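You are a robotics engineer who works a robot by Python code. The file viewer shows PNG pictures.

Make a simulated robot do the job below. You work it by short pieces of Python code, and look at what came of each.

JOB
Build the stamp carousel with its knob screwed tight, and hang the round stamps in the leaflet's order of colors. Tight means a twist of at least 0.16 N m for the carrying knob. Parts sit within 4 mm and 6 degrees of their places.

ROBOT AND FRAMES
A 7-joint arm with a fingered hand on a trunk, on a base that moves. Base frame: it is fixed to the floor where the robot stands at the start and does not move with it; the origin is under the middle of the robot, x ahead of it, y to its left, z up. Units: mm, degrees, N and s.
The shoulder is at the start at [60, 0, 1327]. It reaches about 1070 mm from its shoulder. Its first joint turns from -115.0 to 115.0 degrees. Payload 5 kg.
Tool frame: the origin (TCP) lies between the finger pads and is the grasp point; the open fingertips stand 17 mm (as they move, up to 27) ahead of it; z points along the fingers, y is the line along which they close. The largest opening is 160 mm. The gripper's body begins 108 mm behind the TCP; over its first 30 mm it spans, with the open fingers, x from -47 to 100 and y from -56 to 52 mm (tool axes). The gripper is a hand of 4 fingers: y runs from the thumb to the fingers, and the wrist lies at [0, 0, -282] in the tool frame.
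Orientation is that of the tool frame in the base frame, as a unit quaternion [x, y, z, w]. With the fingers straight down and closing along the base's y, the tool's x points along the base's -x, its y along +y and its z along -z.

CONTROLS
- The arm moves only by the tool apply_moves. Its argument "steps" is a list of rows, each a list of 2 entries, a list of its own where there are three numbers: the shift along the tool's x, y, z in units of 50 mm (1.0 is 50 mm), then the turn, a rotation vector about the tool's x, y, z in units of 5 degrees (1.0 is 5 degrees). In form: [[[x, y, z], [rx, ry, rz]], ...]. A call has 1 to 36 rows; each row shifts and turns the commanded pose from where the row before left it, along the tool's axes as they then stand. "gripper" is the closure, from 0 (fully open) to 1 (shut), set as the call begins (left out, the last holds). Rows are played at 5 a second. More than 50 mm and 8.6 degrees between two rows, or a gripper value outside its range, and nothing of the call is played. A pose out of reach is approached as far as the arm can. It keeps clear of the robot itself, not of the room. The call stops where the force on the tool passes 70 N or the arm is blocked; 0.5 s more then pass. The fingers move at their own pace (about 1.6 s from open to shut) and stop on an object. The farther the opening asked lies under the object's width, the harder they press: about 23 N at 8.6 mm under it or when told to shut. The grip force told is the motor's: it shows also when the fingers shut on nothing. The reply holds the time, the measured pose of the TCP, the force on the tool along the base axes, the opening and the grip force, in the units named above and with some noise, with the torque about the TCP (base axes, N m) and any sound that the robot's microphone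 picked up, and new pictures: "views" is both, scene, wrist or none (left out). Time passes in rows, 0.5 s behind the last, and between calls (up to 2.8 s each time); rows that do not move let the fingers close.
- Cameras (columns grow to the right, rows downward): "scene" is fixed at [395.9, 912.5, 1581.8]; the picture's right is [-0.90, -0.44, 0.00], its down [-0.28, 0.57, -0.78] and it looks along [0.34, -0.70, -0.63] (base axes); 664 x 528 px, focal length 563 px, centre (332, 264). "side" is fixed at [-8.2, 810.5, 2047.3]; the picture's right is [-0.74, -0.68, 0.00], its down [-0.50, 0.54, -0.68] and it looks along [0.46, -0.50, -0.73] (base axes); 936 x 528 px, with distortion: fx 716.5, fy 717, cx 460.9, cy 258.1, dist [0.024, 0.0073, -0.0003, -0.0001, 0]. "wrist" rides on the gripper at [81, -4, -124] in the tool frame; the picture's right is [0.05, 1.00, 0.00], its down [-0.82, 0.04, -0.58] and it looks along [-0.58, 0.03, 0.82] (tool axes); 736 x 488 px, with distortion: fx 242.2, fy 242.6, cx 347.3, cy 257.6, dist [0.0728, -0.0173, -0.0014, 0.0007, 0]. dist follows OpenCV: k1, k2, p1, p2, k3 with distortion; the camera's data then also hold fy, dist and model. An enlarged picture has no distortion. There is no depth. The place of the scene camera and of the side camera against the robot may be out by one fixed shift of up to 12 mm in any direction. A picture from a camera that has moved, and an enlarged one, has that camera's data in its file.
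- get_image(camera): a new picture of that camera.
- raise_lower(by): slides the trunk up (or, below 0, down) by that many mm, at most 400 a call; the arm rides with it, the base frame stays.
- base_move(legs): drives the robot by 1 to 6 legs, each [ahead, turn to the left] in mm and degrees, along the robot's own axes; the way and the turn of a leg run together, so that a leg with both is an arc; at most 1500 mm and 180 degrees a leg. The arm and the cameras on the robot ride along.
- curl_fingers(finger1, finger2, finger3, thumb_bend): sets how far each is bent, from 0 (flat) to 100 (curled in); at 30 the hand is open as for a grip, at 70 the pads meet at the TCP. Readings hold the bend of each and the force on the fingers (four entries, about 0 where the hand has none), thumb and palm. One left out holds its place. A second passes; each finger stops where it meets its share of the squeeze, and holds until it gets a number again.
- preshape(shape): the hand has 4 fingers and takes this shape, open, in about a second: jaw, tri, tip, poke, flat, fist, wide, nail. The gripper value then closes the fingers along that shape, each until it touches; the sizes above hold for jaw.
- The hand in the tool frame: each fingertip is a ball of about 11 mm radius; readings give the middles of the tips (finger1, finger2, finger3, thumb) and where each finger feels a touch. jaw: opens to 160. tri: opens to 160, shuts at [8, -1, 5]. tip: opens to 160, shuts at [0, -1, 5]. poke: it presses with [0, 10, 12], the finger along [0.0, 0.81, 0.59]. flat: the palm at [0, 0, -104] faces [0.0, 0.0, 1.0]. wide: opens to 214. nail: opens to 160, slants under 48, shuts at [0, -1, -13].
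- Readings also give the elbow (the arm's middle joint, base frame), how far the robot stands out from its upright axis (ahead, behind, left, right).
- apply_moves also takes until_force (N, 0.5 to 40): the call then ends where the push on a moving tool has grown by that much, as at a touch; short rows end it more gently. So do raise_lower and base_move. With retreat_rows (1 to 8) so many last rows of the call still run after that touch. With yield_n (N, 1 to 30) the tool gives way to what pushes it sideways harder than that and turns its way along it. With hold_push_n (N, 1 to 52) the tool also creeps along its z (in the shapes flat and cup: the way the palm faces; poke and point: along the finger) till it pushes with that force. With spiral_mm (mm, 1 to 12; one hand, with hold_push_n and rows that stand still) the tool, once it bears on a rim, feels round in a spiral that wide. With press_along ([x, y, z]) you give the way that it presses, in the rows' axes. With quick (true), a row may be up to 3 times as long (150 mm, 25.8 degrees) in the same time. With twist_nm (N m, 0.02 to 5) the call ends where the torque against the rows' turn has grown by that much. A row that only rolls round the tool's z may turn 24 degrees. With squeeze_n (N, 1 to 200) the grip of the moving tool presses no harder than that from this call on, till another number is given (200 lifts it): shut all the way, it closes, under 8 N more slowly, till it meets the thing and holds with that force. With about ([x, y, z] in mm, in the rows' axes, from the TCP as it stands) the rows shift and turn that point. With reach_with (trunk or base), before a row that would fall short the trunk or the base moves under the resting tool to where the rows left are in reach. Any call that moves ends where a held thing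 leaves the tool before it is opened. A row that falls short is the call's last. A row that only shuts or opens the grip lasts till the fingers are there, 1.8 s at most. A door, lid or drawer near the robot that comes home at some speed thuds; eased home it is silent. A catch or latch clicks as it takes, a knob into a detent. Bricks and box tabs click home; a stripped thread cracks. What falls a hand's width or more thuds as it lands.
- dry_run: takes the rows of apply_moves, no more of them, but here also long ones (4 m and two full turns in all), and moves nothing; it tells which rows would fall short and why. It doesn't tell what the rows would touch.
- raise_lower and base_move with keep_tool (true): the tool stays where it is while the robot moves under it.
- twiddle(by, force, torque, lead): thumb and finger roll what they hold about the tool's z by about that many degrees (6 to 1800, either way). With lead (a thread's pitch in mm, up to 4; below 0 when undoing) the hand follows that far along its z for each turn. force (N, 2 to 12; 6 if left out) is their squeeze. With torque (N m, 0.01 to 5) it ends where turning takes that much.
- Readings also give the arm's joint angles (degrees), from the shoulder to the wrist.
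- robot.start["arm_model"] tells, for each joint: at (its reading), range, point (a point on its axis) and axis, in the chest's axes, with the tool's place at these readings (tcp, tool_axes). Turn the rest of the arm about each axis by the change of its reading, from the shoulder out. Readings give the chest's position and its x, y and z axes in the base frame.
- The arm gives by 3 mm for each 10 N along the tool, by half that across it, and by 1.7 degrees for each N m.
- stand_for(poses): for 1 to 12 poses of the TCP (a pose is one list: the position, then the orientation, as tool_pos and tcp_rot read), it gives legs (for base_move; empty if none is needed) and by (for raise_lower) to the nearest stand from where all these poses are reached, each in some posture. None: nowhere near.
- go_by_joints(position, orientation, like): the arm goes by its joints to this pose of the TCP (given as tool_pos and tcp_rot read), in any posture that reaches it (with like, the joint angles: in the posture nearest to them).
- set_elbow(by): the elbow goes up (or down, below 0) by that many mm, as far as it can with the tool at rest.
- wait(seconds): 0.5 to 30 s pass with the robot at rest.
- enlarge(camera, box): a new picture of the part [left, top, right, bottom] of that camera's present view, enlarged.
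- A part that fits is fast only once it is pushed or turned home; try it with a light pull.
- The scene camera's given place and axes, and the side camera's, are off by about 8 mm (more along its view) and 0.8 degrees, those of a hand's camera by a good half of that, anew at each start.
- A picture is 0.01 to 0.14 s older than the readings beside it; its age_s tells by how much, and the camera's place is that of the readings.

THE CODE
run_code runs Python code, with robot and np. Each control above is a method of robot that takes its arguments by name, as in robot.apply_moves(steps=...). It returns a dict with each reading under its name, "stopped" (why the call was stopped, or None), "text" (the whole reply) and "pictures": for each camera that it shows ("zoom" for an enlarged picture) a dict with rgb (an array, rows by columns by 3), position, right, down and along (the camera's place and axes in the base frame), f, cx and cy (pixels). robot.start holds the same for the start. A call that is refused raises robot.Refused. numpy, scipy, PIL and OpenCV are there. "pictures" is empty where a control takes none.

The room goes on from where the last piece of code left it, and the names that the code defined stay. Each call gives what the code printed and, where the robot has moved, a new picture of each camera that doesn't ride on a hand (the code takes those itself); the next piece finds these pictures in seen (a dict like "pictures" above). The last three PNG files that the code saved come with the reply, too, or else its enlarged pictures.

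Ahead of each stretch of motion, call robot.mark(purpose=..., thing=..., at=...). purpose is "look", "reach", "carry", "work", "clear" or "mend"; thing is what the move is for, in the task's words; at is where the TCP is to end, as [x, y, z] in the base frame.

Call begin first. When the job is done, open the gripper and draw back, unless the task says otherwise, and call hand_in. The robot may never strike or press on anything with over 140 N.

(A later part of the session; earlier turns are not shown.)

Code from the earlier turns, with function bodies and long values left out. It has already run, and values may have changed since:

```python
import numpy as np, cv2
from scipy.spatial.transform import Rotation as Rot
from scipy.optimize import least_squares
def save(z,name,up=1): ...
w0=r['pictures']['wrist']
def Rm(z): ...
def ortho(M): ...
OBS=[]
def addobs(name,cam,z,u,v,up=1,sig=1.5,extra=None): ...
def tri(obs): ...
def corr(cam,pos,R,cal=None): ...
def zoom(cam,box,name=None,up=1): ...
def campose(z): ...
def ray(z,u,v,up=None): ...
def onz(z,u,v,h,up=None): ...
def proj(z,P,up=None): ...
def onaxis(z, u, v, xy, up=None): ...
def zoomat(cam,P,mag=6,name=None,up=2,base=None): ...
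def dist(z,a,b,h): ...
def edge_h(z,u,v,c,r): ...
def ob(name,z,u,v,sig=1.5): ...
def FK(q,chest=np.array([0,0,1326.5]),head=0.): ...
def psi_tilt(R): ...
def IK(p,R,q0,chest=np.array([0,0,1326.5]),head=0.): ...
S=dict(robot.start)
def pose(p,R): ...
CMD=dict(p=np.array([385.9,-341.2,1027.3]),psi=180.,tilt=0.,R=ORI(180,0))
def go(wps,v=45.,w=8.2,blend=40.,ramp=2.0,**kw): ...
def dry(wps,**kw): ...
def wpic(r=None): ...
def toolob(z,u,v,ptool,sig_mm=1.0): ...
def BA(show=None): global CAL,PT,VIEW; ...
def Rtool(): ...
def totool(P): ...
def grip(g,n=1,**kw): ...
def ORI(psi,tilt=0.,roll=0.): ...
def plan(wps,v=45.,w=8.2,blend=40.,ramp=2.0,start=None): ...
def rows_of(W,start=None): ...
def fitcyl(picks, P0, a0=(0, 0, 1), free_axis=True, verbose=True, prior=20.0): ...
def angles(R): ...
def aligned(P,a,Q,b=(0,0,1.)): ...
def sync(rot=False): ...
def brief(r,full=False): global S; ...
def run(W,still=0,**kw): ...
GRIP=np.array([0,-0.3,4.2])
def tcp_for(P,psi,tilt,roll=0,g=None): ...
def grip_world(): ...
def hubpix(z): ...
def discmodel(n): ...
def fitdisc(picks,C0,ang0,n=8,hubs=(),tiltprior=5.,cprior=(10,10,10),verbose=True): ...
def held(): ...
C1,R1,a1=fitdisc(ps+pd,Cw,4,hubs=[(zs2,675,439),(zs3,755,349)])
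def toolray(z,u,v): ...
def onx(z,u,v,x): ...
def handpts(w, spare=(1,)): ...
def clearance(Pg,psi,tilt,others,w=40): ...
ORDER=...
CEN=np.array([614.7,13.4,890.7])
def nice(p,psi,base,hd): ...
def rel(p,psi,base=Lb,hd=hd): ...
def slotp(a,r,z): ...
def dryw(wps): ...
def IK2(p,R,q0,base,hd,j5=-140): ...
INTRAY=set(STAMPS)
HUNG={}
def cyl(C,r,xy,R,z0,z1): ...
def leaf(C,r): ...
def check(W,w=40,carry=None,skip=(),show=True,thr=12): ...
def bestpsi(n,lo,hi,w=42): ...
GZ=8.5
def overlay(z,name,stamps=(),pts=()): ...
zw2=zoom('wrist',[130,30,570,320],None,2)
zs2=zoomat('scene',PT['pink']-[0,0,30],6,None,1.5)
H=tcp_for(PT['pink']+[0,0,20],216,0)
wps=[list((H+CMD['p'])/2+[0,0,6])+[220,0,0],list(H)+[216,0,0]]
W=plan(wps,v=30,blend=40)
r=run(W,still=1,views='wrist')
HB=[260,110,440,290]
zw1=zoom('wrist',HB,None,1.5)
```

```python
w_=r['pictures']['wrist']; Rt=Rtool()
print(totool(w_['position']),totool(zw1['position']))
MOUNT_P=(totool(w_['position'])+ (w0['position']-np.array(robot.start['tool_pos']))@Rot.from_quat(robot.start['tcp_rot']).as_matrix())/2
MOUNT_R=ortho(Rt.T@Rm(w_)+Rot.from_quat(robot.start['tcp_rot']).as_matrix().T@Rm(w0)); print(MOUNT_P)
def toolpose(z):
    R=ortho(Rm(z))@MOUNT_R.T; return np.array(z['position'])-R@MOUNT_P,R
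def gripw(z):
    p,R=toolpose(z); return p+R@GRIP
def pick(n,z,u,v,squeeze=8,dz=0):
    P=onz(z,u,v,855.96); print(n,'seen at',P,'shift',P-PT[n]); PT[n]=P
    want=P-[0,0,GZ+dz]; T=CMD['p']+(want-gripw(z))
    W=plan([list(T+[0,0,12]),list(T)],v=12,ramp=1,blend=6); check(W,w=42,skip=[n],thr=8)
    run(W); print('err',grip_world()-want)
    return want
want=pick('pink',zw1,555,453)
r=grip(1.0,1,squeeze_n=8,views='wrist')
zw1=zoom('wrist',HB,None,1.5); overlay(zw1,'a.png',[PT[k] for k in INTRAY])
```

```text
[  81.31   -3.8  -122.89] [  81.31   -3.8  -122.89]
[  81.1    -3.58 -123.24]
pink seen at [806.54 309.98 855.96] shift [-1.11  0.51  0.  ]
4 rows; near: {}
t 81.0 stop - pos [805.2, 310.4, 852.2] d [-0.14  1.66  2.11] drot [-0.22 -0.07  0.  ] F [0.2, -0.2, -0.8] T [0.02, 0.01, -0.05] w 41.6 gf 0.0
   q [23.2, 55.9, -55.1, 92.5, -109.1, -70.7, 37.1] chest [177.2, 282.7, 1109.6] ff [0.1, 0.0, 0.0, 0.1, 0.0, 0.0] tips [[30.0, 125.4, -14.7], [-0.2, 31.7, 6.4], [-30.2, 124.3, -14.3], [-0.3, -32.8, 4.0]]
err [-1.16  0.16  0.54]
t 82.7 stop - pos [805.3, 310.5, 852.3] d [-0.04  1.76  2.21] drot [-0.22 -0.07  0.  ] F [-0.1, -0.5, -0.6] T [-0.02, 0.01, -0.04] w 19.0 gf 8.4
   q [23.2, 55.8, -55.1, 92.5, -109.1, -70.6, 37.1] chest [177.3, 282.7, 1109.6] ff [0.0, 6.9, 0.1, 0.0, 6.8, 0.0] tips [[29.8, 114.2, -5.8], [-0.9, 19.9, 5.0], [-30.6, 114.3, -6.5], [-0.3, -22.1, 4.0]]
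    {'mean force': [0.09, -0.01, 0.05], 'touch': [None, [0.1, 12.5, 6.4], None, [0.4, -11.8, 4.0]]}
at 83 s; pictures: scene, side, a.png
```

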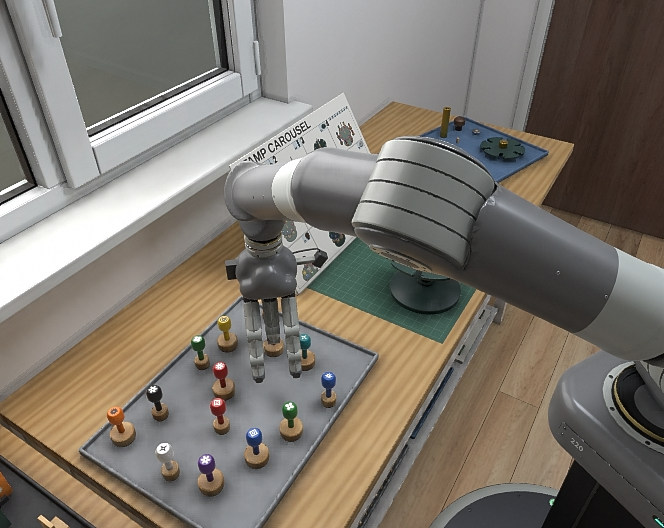

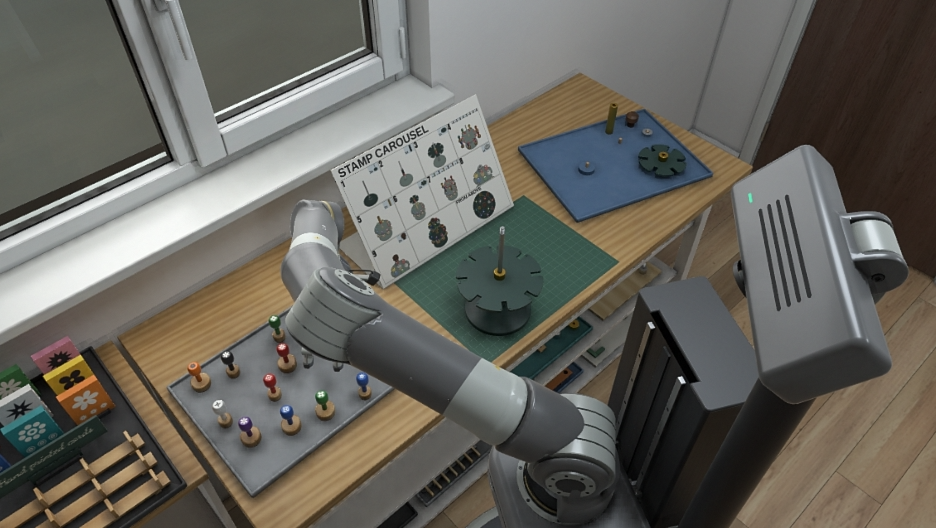

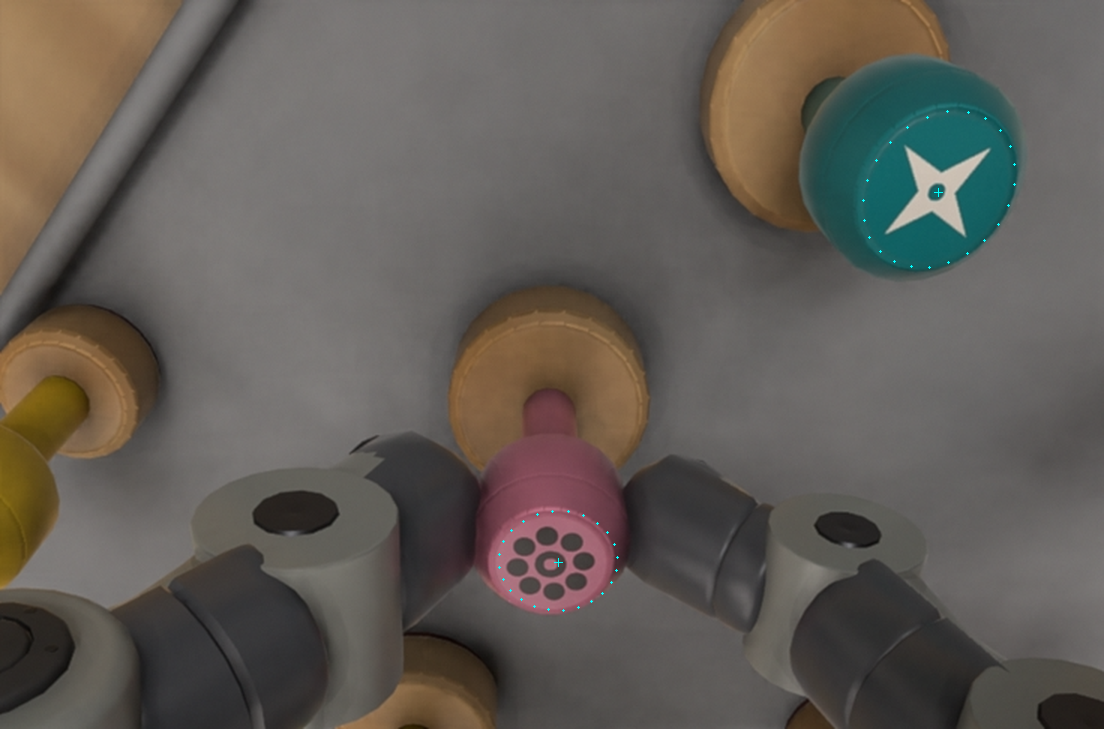

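```python
HEAD=24.5
SLOT=dict(zip(ORDER[:8],[228.7,183.7,138.7,93.7,408.7,363.7,318.7,273.7]))
def ring(a,r,z,c=None):
    c=CEN if c is None else c
    return np.array([c[0]+r*np.cos(np.radians(a)),c[1]+r*np.sin(np.radians(a)),z])
def carry(n,mids,psi=None,r0=112,c=None,tilt=0,blend=60,lift=88,do=True,a=None):
    c=CEN if c is None else c; a=SLOT[n] if a is None else a; psi=a if psi is None else psi
    zg=c[2]+10+HEAD-GZ
    T=tcp_for(ring(a,r0,zg,c),psi,tilt)
    wps=[list(CMD['p']+[0,0,lift])]+mids+[list(T)+[psi,tilt,0]]
    W=plan(wps,blend=[18]+[blend]*len(mids)); res=check(W,w=20,carry=n)
    txt=robot.dry_run(steps=rows_of(W))['text'].split('\n')[0] if len(W)<=36 else 'too long'; print(txt)
    if not do or 'every row' not in txt or any(v[0]<4 for v in res.values()): return None
    robot.mark(purpose='carry',thing=NAME[n],at=list(map(float,tcp_for(ring(a,r0-38,zg-10,c),psi,tilt))))
    r=run(W,still=1,views='wrist'); INTRAY.discard(n)
    return r
NAME=dict(pink='pink stamp',purple='purple stamp',blueL='large blue stamp',teal='teal stamp',greenL='large green stamp',yellowL='large yellow stamp',orange='orange stamp',redL='large red stamp',greenS='small green stamp',blueS='small blue stamp',yellowS='small yellow stamp',black='black stamp',redS='small red stamp',white='white stamp')
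DB=[190,130,510,400]
def discpts(C,R,n=8): return list(discmodel(n)@R.T+C)
r=carry('pink',[list(ring(135,150,945))+[222],list(ring(195,145,932))+[226]])
zw1=zoom('wrist',DB,None,2); overlay(zw1,'a.png',pts=discpts(C1,R1))
```

```text
17 rows; near: {('load', 'disc0'): (8.9, 15)}
every row is in reach
t 86.7 stop - pos [542.5, -68.8, 920.4] d [ 1.95  1.74 -0.5 ] drot [ 0.15 -0.06  0.07] F [-0.2, -0.2, -0.1] T [0.04, 0.0, 0.02] w 18.5 gf 8.3
   q [63.2, 41.2, -59.8, 106.5, -119.1, -68.0, -23.7] chest [177.2, 282.6, 1109.7] ff [0.0, 7.0, 0.0, 0.0, 7.0, 0.1] tips [[29.7, 94.5, 4.6], [-0.9, 19.9, 5.0], [-29.7, 95.7, 4.8], [-0.3, -22.1, 4.0]]
    {'touch': [None, [0.1, 11.8, 5.5], None, [0.4, -11.9, 3.9]]}
at 87 s; pictures: scene, side, a.png
```

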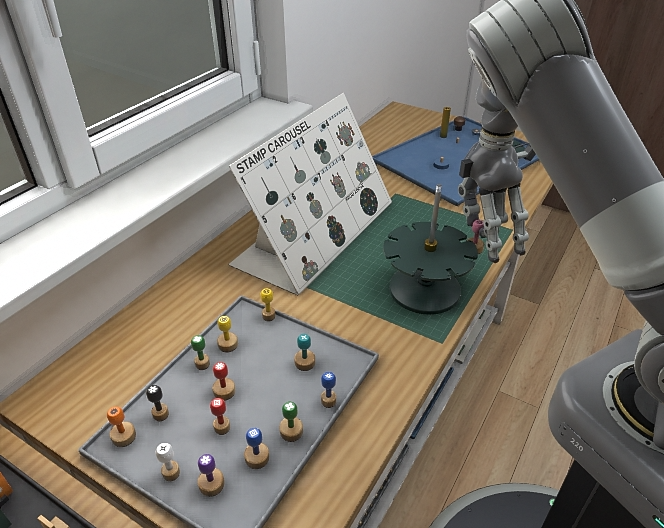

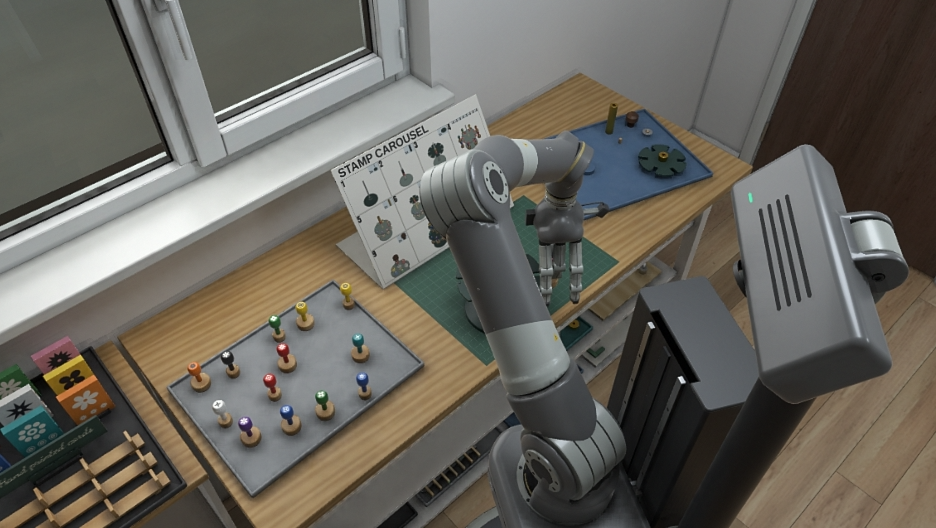

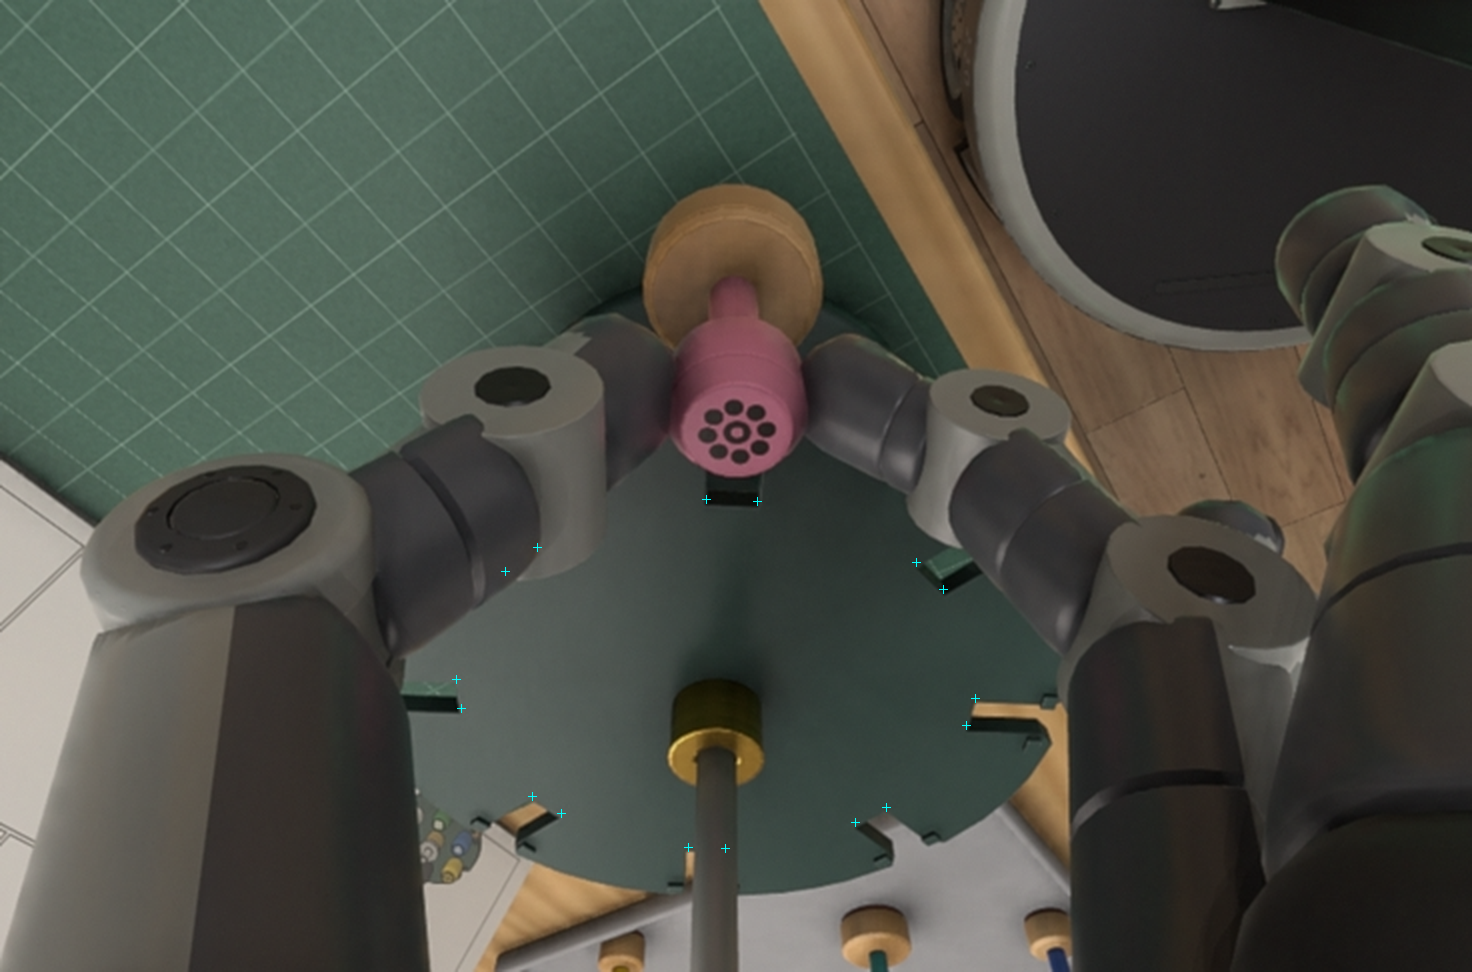

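```python
def fitstamp(z,top,rim,sides,large=True):
    rb=19 if large else 13
    picks=[(z,*top,'ctr',0,0),(z,*rim,'rim',rb,-66.5)]+[(z,*p,'side',rb,0) for p in sides]
    g=gripw(z); p,d=ray(z,*top); Pt=p+d*(g[2]+GZ-0.3-p[2])/d[2]
    rays=[ray(z,*q[1:3]) for q in picks]
    def res(x):
        a=np.array([x[0],x[1],1]);a/=np.linalg.norm(a); o=[]
        for (p,d),q in list(zip(rays,picks))[1:]:
            if q[3]=='side': n=np.cross(d,a);n/=np.linalg.norm(n); o.append(abs((p-Pt)@n)-rb)
            else:
                C=Pt+a*q[5]; t=((C-p)@a)/(d@a); o.append(np.linalg.norm(p+t*d-C)-rb)
        return o
    s=least_squares(res,[0,0]); a=np.array([*s.x,1]);a/=np.linalg.norm(a)
    print('stamp top',Pt,'lean',np.degrees(s.x),'res',s.fun); return Pt,a
Cd,Rd,ad=fitdisc([(zw1,*p) for p in [(706,505),(759,506),(918,566),(944,595),(975,702),(967,729),(886,812),(854,825),(559,817),(531,802),(461,713),(456,683)]],C1,3.7,hubs=[(zw1,716,759)],cprior=(5,5,1),tiltprior=1.5)
Pt,sa=fitstamp(zw1,(737,432),(735,184),[(643,280),(823,282)])
```

```text
C [615.02  13.85 891.83] ang 3.53 normal lean [-0.31  0.11] idx [11, 10, 9, 8, 7, 6, 5, 4, 1, 0, 15, 14] maxres [0.28 0.2  0.25 0.32 0.06 0.23 0.22 0.33 0.22 0.35 0.16 0.31 0.26]
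stamp top [543.33 -70.36 926.16] lean [-0.53  0.21] res [ 0. -0. -0.]
at 87 s; pictures: none, as the robot has not moved
```

```python
def slotdir(ad,a,n=8):
    st=360/n; return ad+st*np.round((a-ad)/st)
def insert(n,z,Cd,Rd,ad,Pt,sa,rs=74.4,ns=8,gap=0.5,up=7.5):
    global TARGET
    a=slotdir(ad,SLOT[n],ns); e=np.array([np.cos(np.radians(a)),np.sin(np.radians(a)),0]); e-=Rd[:,2]*(e@Rd[:,2])
    neck=Pt-sa*(HEAD+3)                       # the neck where it will lie in the disc
    seat=Cd+e*rs+[0,0,-3+gap]
    d=seat-neck; rad=-(d@e)
    T=CMD['p']+d
    wps=[list(T+e*min(rad-8,26)+[0,0,up+2]),list(T+[0,0,up]),list(T)]
    W=plan(wps,v=9,ramp=1,blend=[4,3]); res=check(W,w=20,carry=None,thr=5)
    TARGET=dict(top=Pt+d,a=a,C=Cd,g=gripw(z)+d)
    r=run(W,still=1,until_force=4,views='wrist')
    print('err',grip_world()-TARGET['g'],'radial',(grip_world()-TARGET['g'])@e)
    return r
r=insert('pink',zw1,Cd,Rd,ad,Pt,sa)
zw1=zoom('wrist',DB,None,2); overlay(zw1,'a.png',[TARGET['top']],pts=discpts(Cd,Rd))
zs2=zoomat('scene',TARGET['top']-[0,0,20],8,'b.png',1.5)
```

```text
6 rows; near: {('hand', 'disc0'): (4.0, 5)}
t 88.8 stop - pos [563.4, -40.5, 911.2] d [ 0.68  1.48 -0.21] drot [-0.06 -0.15  0.07] F [0.3, 0.1, 0.3] T [0.01, 0.0, 0.0] w 18.5 gf 8.0
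   q [58.9, 41.3, -59.5, 108.2, -118.8, -66.1, -21.3] chest [177.2, 282.6, 1109.7] ff [0.0, 6.9, 0.0, 0.0, 7.7, 0.0] tips [[29.7, 94.5, 4.6], [-0.9, 19.9, 5.0], [-29.7, 95.7, 4.8], [-0.3, -22.1, 4.0]]
    {'touch': [None, [0.7, 12.5, 5.8], None, [-1.3, -12.6, 5.5]]}
err [-1.63  1.39 -1.47] radial 0.04377940402230619
at 89 s; pictures: scene, side, a.png, b.png
```

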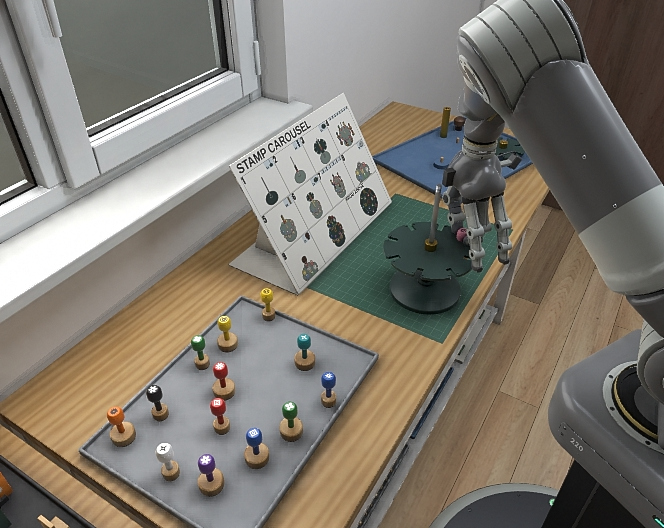

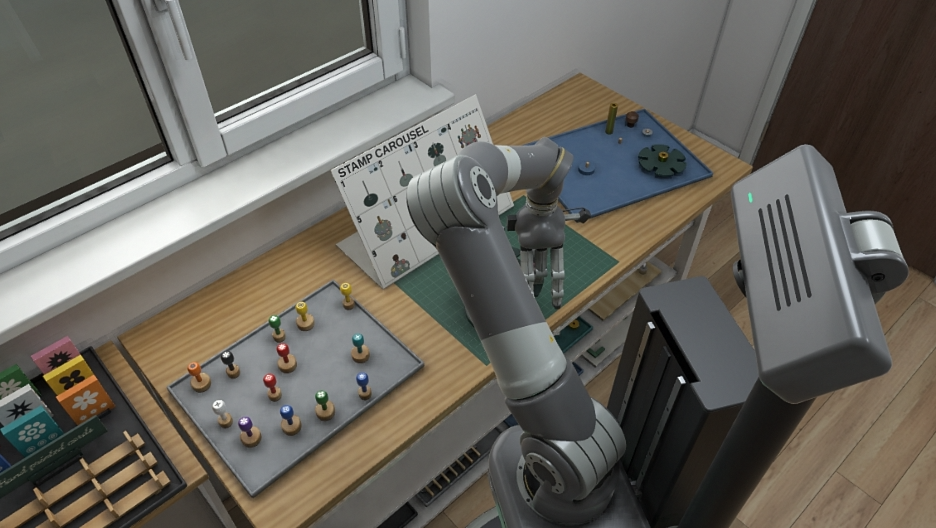

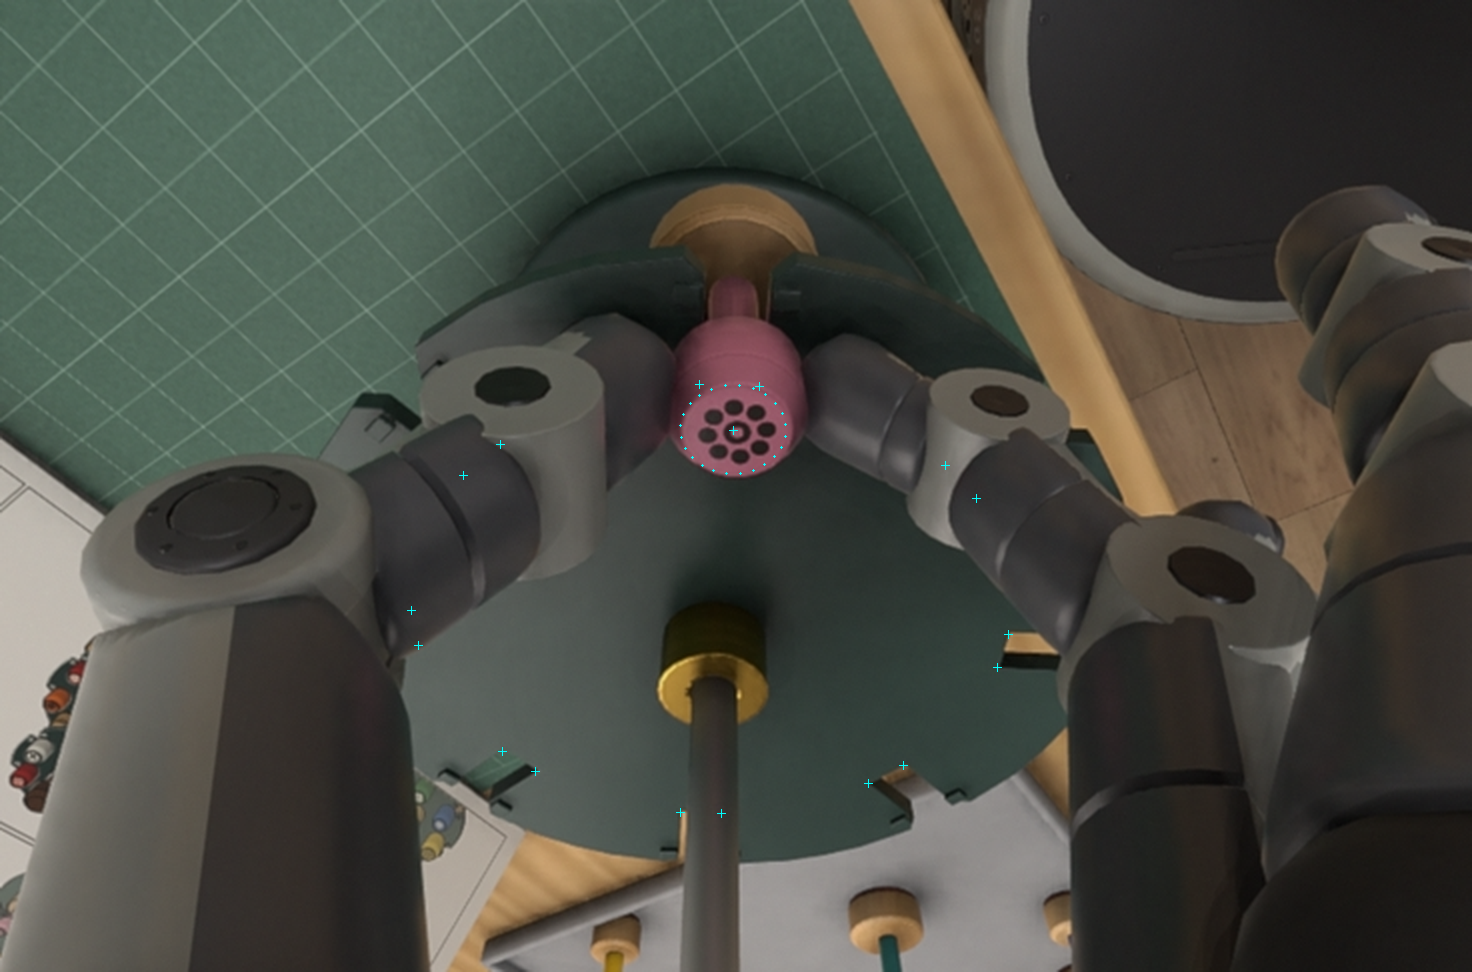

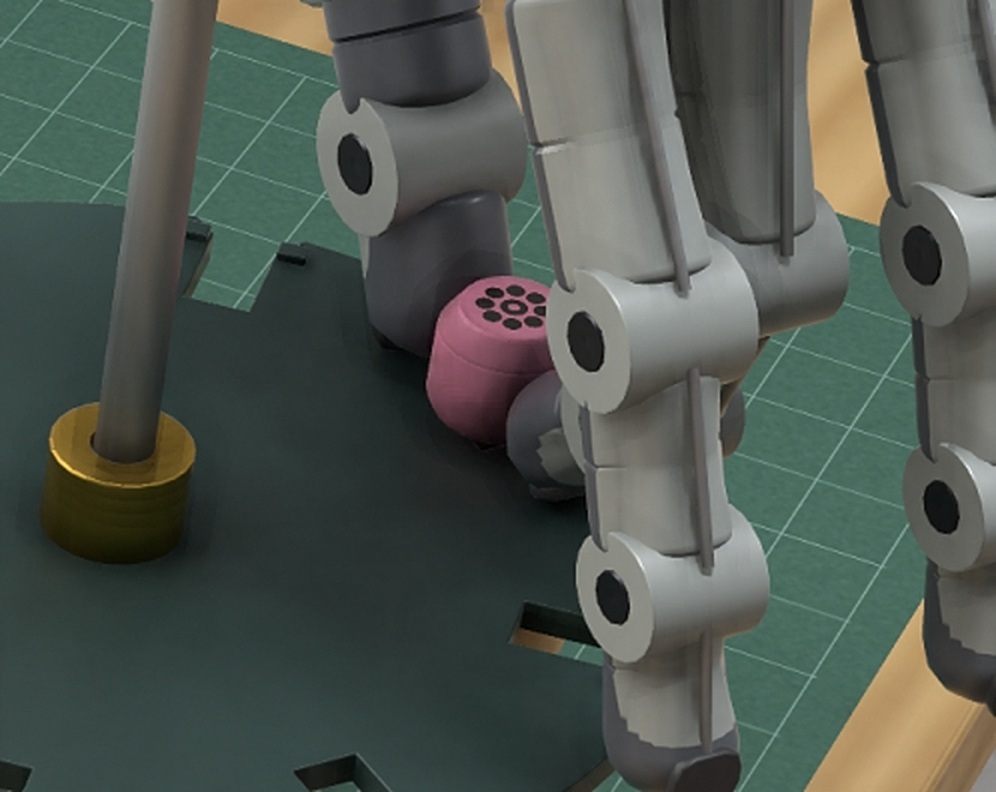

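```python
robot.mark(purpose='clear',thing='pink stamp',at=list(map(float,CMD['p']+[0,0,35])))
r=grip(0.765,1,views='wrist')
zw1=zoom('wrist',DB,None,2); overlay(zw1,'a.png',[TARGET['top']],pts=discpts(Cd,Rd))
zs2=zoomat('scene',TARGET['top']-[0,0,20],8,'b.png',1.5)
```

```text
t 90.3 stop - pos [563.4, -40.3, 911.4] d [ 0.68  1.68 -0.01] drot [-0.01 -0.26  0.07] F [0.1, -0.3, -0.4] T [0.03, 0.02, -0.04] w 36.3 gf 0.1
   q [58.9, 41.3, -59.5, 108.2, -118.8, -66.2, -21.3] chest [177.2, 282.6, 1109.7] ff [0.0, 0.2, 0.0, 0.0, 0.0, 0.0] tips [[30.0, 122.2, -12.3], [0.1, 29.3, 6.6], [-29.8, 123.8, -14.4], [0.0, -30.8, 4.7]]
    {'mean force': [0.02, -0.2, 0.4]}
at 90 s; pictures: scene, side, a.png, b.png
```

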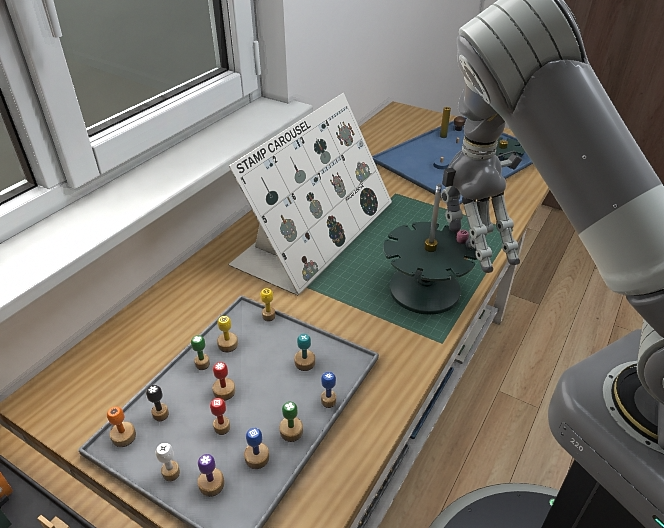

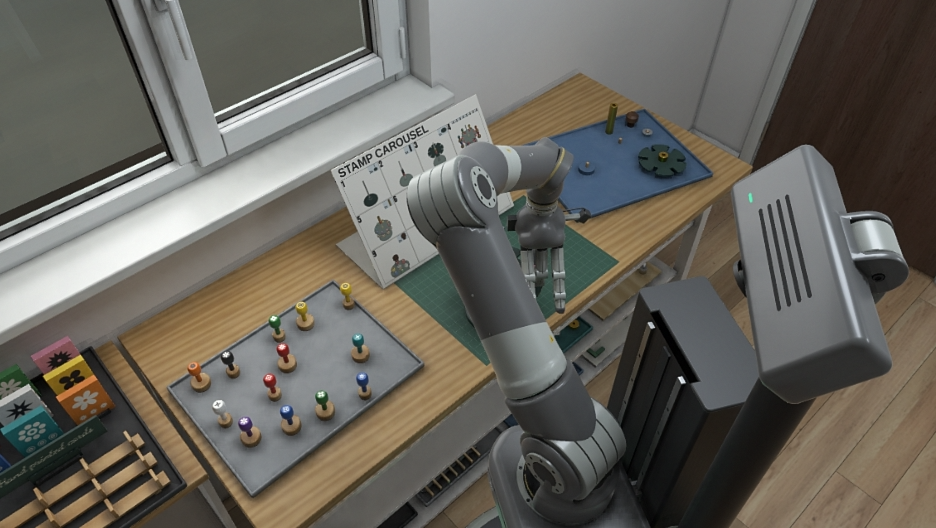

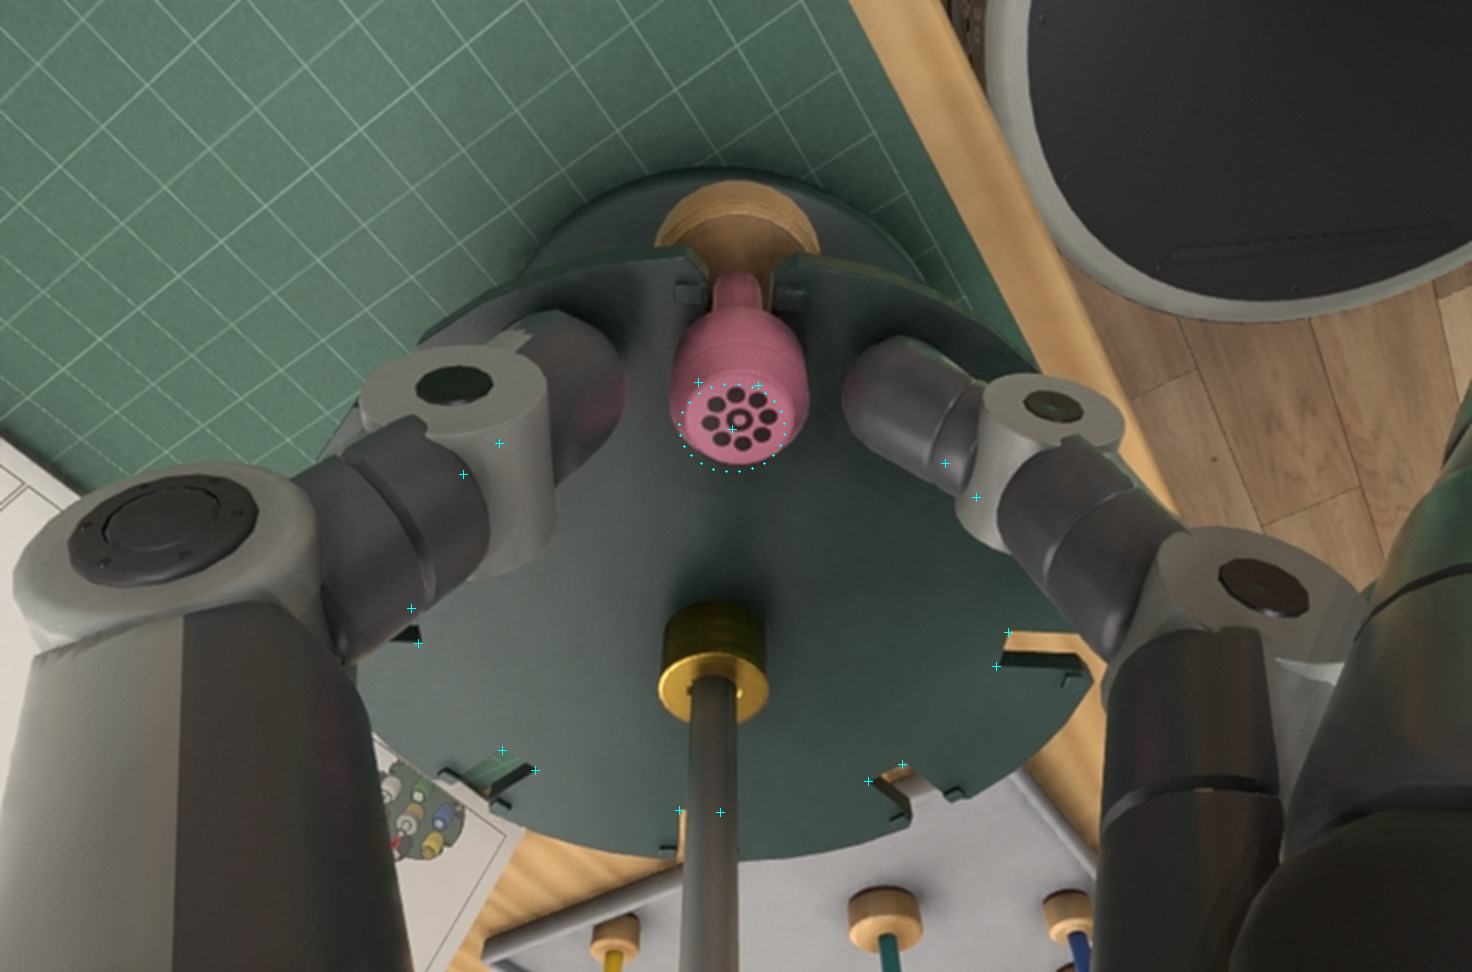

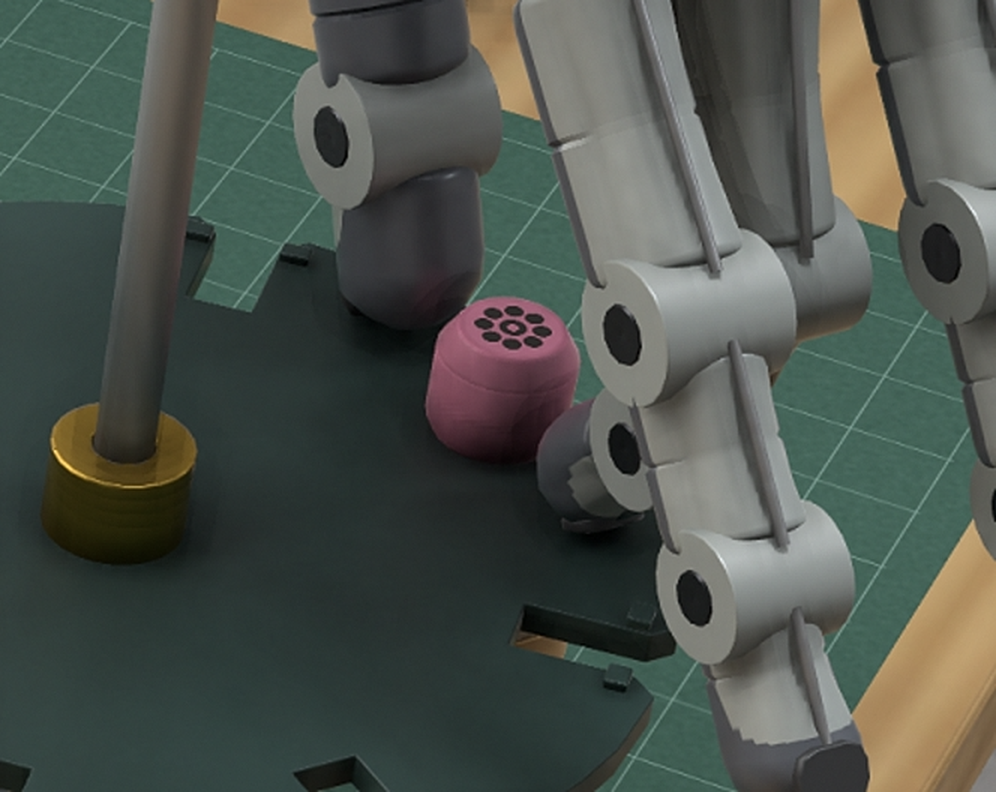

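```python
def polar(P,c=None):
    c=CEN if c is None else c; d=P-c; return np.hypot(*d[:2]).round(1),np.degrees(np.arctan2(d[1],d[0])).round(1),d[2].round(1)
Pk=tri([ray(zs2,513,327),ray(zw1,739,419)]); print(Pk,polar(Pk)); HUNG['pink']=Pk
print('hub in wrist',onz(zw1,713,689,CEN[2]+15.8))
bestpsi('purple',160,220)
```

```text
[565.14 -40.28 912.14] (np.float64(73.1), np.float64(-132.7), np.float64(21.4))
hub in wrist [614.85  14.59 906.5 ]
purple [(np.float64(16.0), 160), (np.float64(16.5), 164), (np.float64(17.3), 168), (np.float64(18.5), 172), (np.float64(20.1), 176), (np.float64(21.9), 180), (np.float64(24.0), 184), (np.float64(26.2), 188), (np.float64(28.6), 192), (np.float64(30.9), 196), (np.float64(33.3), 200), (np.float64(33.6), 204), (np.float64(33.6), 208), (np.float64(33.5), 212), (np.float64(33.8), 216), (np.float64(32.4), 220)]
at 90 s; pictures: none, as the robot has not moved
```

```python
HEAD=22.; GZ=7.2
def tohover(n,psi,mids,rise=34,blend=70,g=0.74,tilt=0,do=True,w=40):
    H=tcp_for(PT[n]+[0,0,20],psi,tilt)
    wps=[list(CMD['p']+[0,0,rise])]+mids+[list(H+[0,0,28])+[psi,tilt,0],list(H)]
    W=plan(wps,blend=[12]+[blend]*len(mids)+[24]); res=check(W,w=w,thr=10)
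    txt=robot.dry_run(steps=rows_of(W))['text'].split('\n')[0] if len(W)<=35 else 'too long'; print(txt)
    if not do or 'every row' not in txt or any(v[0]<4 and v[1]>1 for v in res.values()): return None
    robot.mark(purpose='reach',thing=NAME[n],at=list(map(float,PT[n]-[0,0,3])))
    r=run(W,still=1,views='wrist',gripper=g)
    z=zoom('wrist',HB,None,1.5); overlay(z,'a.png',[PT[k] for k in INTRAY]); print(n,'expected at',proj(z,PT[n]))
    return z
zw1=tohover('purple',192,[list(ring(195,125,960))+[215],list(ring(130,170,960))+[200]])
```

```text
20 rows; near: {('hand', 'disc0'): (6.7, 0), ('hand', 'pink'): (7.7, 0)}
every row is in reach
t 94.9 stop - pos [748.6, 584.0, 882.3] d [-0.89  0.52  2.15] drot [-0.23 -0.02  0.06] F [0.1, -0.2, -1.1] T [-0.02, 0.0, 0.01] w 39.9 gf 0.1
   q [-6.9, 55.6, -60.7, 92.6, -106.0, -76.0, 89.4] chest [177.0, 282.8, 1109.6] ff [0.1, 0.0, 0.1, 0.0, 0.1, 0.0] tips [[30.8, 122.6, -12.9], [0.1, 31.0, 7.5], [-29.6, 123.1, -13.9], [-0.7, -32.8, 4.2]]
purple expected at [543.5  470.99]
at 95 s; pictures: scene, side, a.png
```

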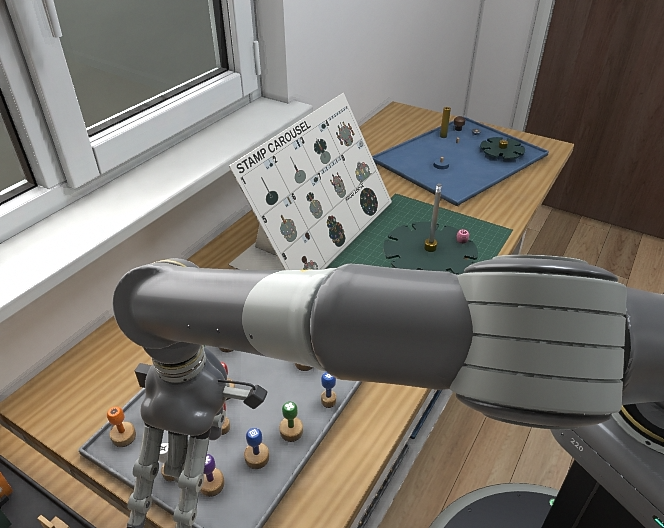

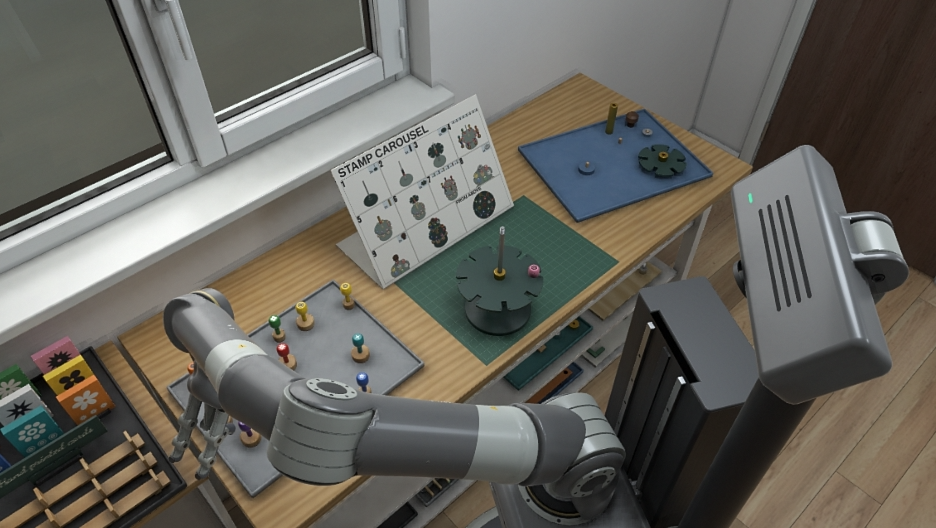

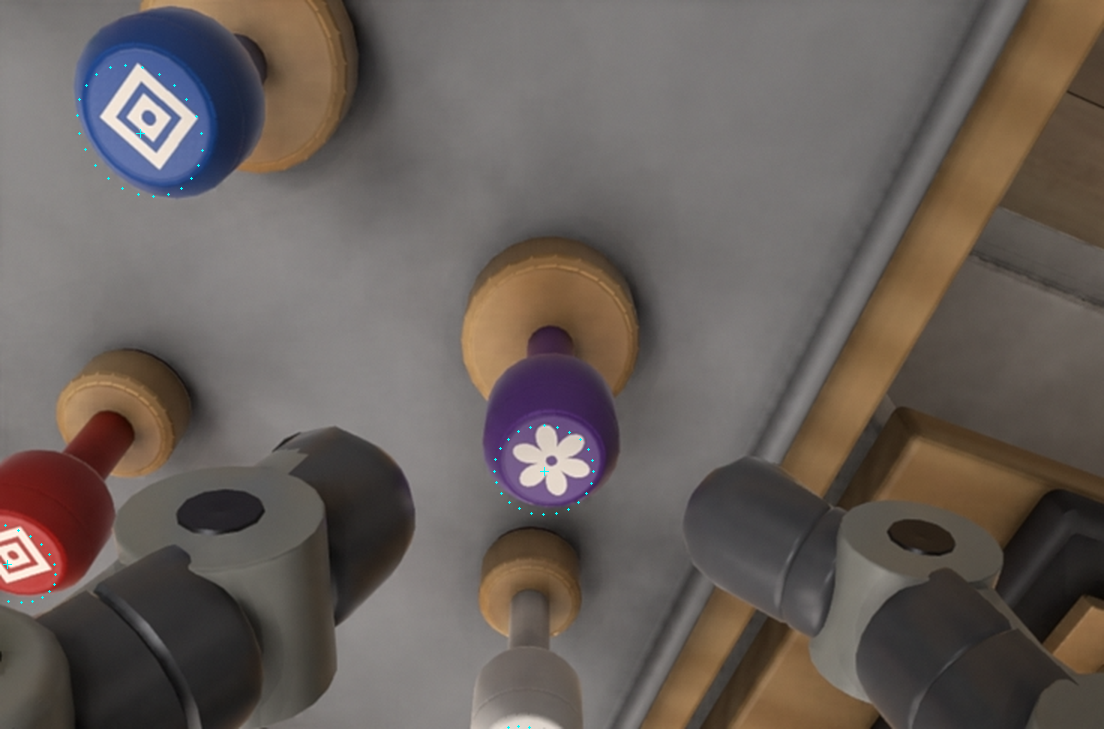

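```python
for k,p in dict(blueL=(149,117),redS=(14,555)).items():
    P=onz(zw1,*p,855.96); print(k,P-PT[k]); PT[k]=P
want=pick('purple',zw1,551,460)
r=grip(1.0,1,squeeze_n=8)
SLOT['purple']=182.5
if 17<S['gripper_width']<24:
    r=carry('purple',[list(ring(140,185,945))+[186]])
    zw1=zoom('wrist',DB,None,2); overlay(zw1,'a.png',pts=discpts(Cd,Rd))
```

```text
blueL [-2.4   1.15  0.01]
redS [-2.38  1.32 -0.03]
purple seen at [747.2  583.86 855.96] shift [-2.35  0.67  0.01]
4 rows; near: {}
t 96.1 stop - pos [749.6, 584.1, 852.7] d [0.59 0.83 2.15] drot [-0.23 -0.02  0.06] F [-0.9, 0.6, -0.6] T [-0.01, 0.01, 0.0] w 39.9 gf 0.0
   q [-6.2, 58.0, -59.0, 93.0, -104.6, -73.2, 87.3] chest [177.2, 282.8, 1109.6] ff [0.0, 0.0, 0.0, 0.1, 0.0, 0.0] tips [[30.8, 122.6, -12.9], [0.1, 31.0, 7.5], [-29.6, 123.1, -13.9], [-0.7, -32.8, 4.2]]
err [ 2.46 -0.07 -0.26]
t 97.8 stop - pos [749.5, 584.1, 852.7] d [0.49 0.83 2.15] drot [-0.23 -0.02  0.06] F [-0.3, 0.0, 1.3] T [-0.01, -0.04, 0.0] w 20.4 gf 7.9
   q [-6.2, 58.0, -59.0, 93.0, -104.6, -73.2, 87.2] chest [177.2, 282.8, 1109.6] ff [0.1, 7.3, 0.0, 0.0, 7.3, 0.0] tips [[30.1, 106.4, 0.1], [-0.2, 19.4, 6.3], [-30.5, 104.9, -0.3], [0.2, -22.8, 4.5]]
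    {'mean force': [-0.23, 0.16, 0.06], 'touch': [None, [-0.1, 10.2, 5.3], None, [-1.1, -12.2, 3.8]]}
19 rows; near: {('load', 'disc0'): (10.1, 17)}
every row is in reach
t 102.2 stop - pos [505.5, 10.5, 918.1] d [ 2.71  1.69 -1.6 ] drot [ 0.   -0.23  0.14] F [-0.2, 0.1, 0.5] T [-0.02, -0.03, -0.01] w 20.1 gf 8.1
   q [45.6, 39.4, -73.6, 122.4, -114.5, -65.2, 16.2] chest [177.2, 282.7, 1109.7] ff [0.0, 6.8, 0.0, 0.1, 6.8, 0.0] tips [[30.3, 104.5, 1.4], [-0.2, 19.4, 6.3], [-30.4, 101.5, 2.9], [0.2, -22.8, 4.5]]
    {'touch': [None, [-0.2, 10.4, 5.6], None, [-0.3, -12.8, 3.7]]}
at 102 s; pictures: scene, side, a.png
```

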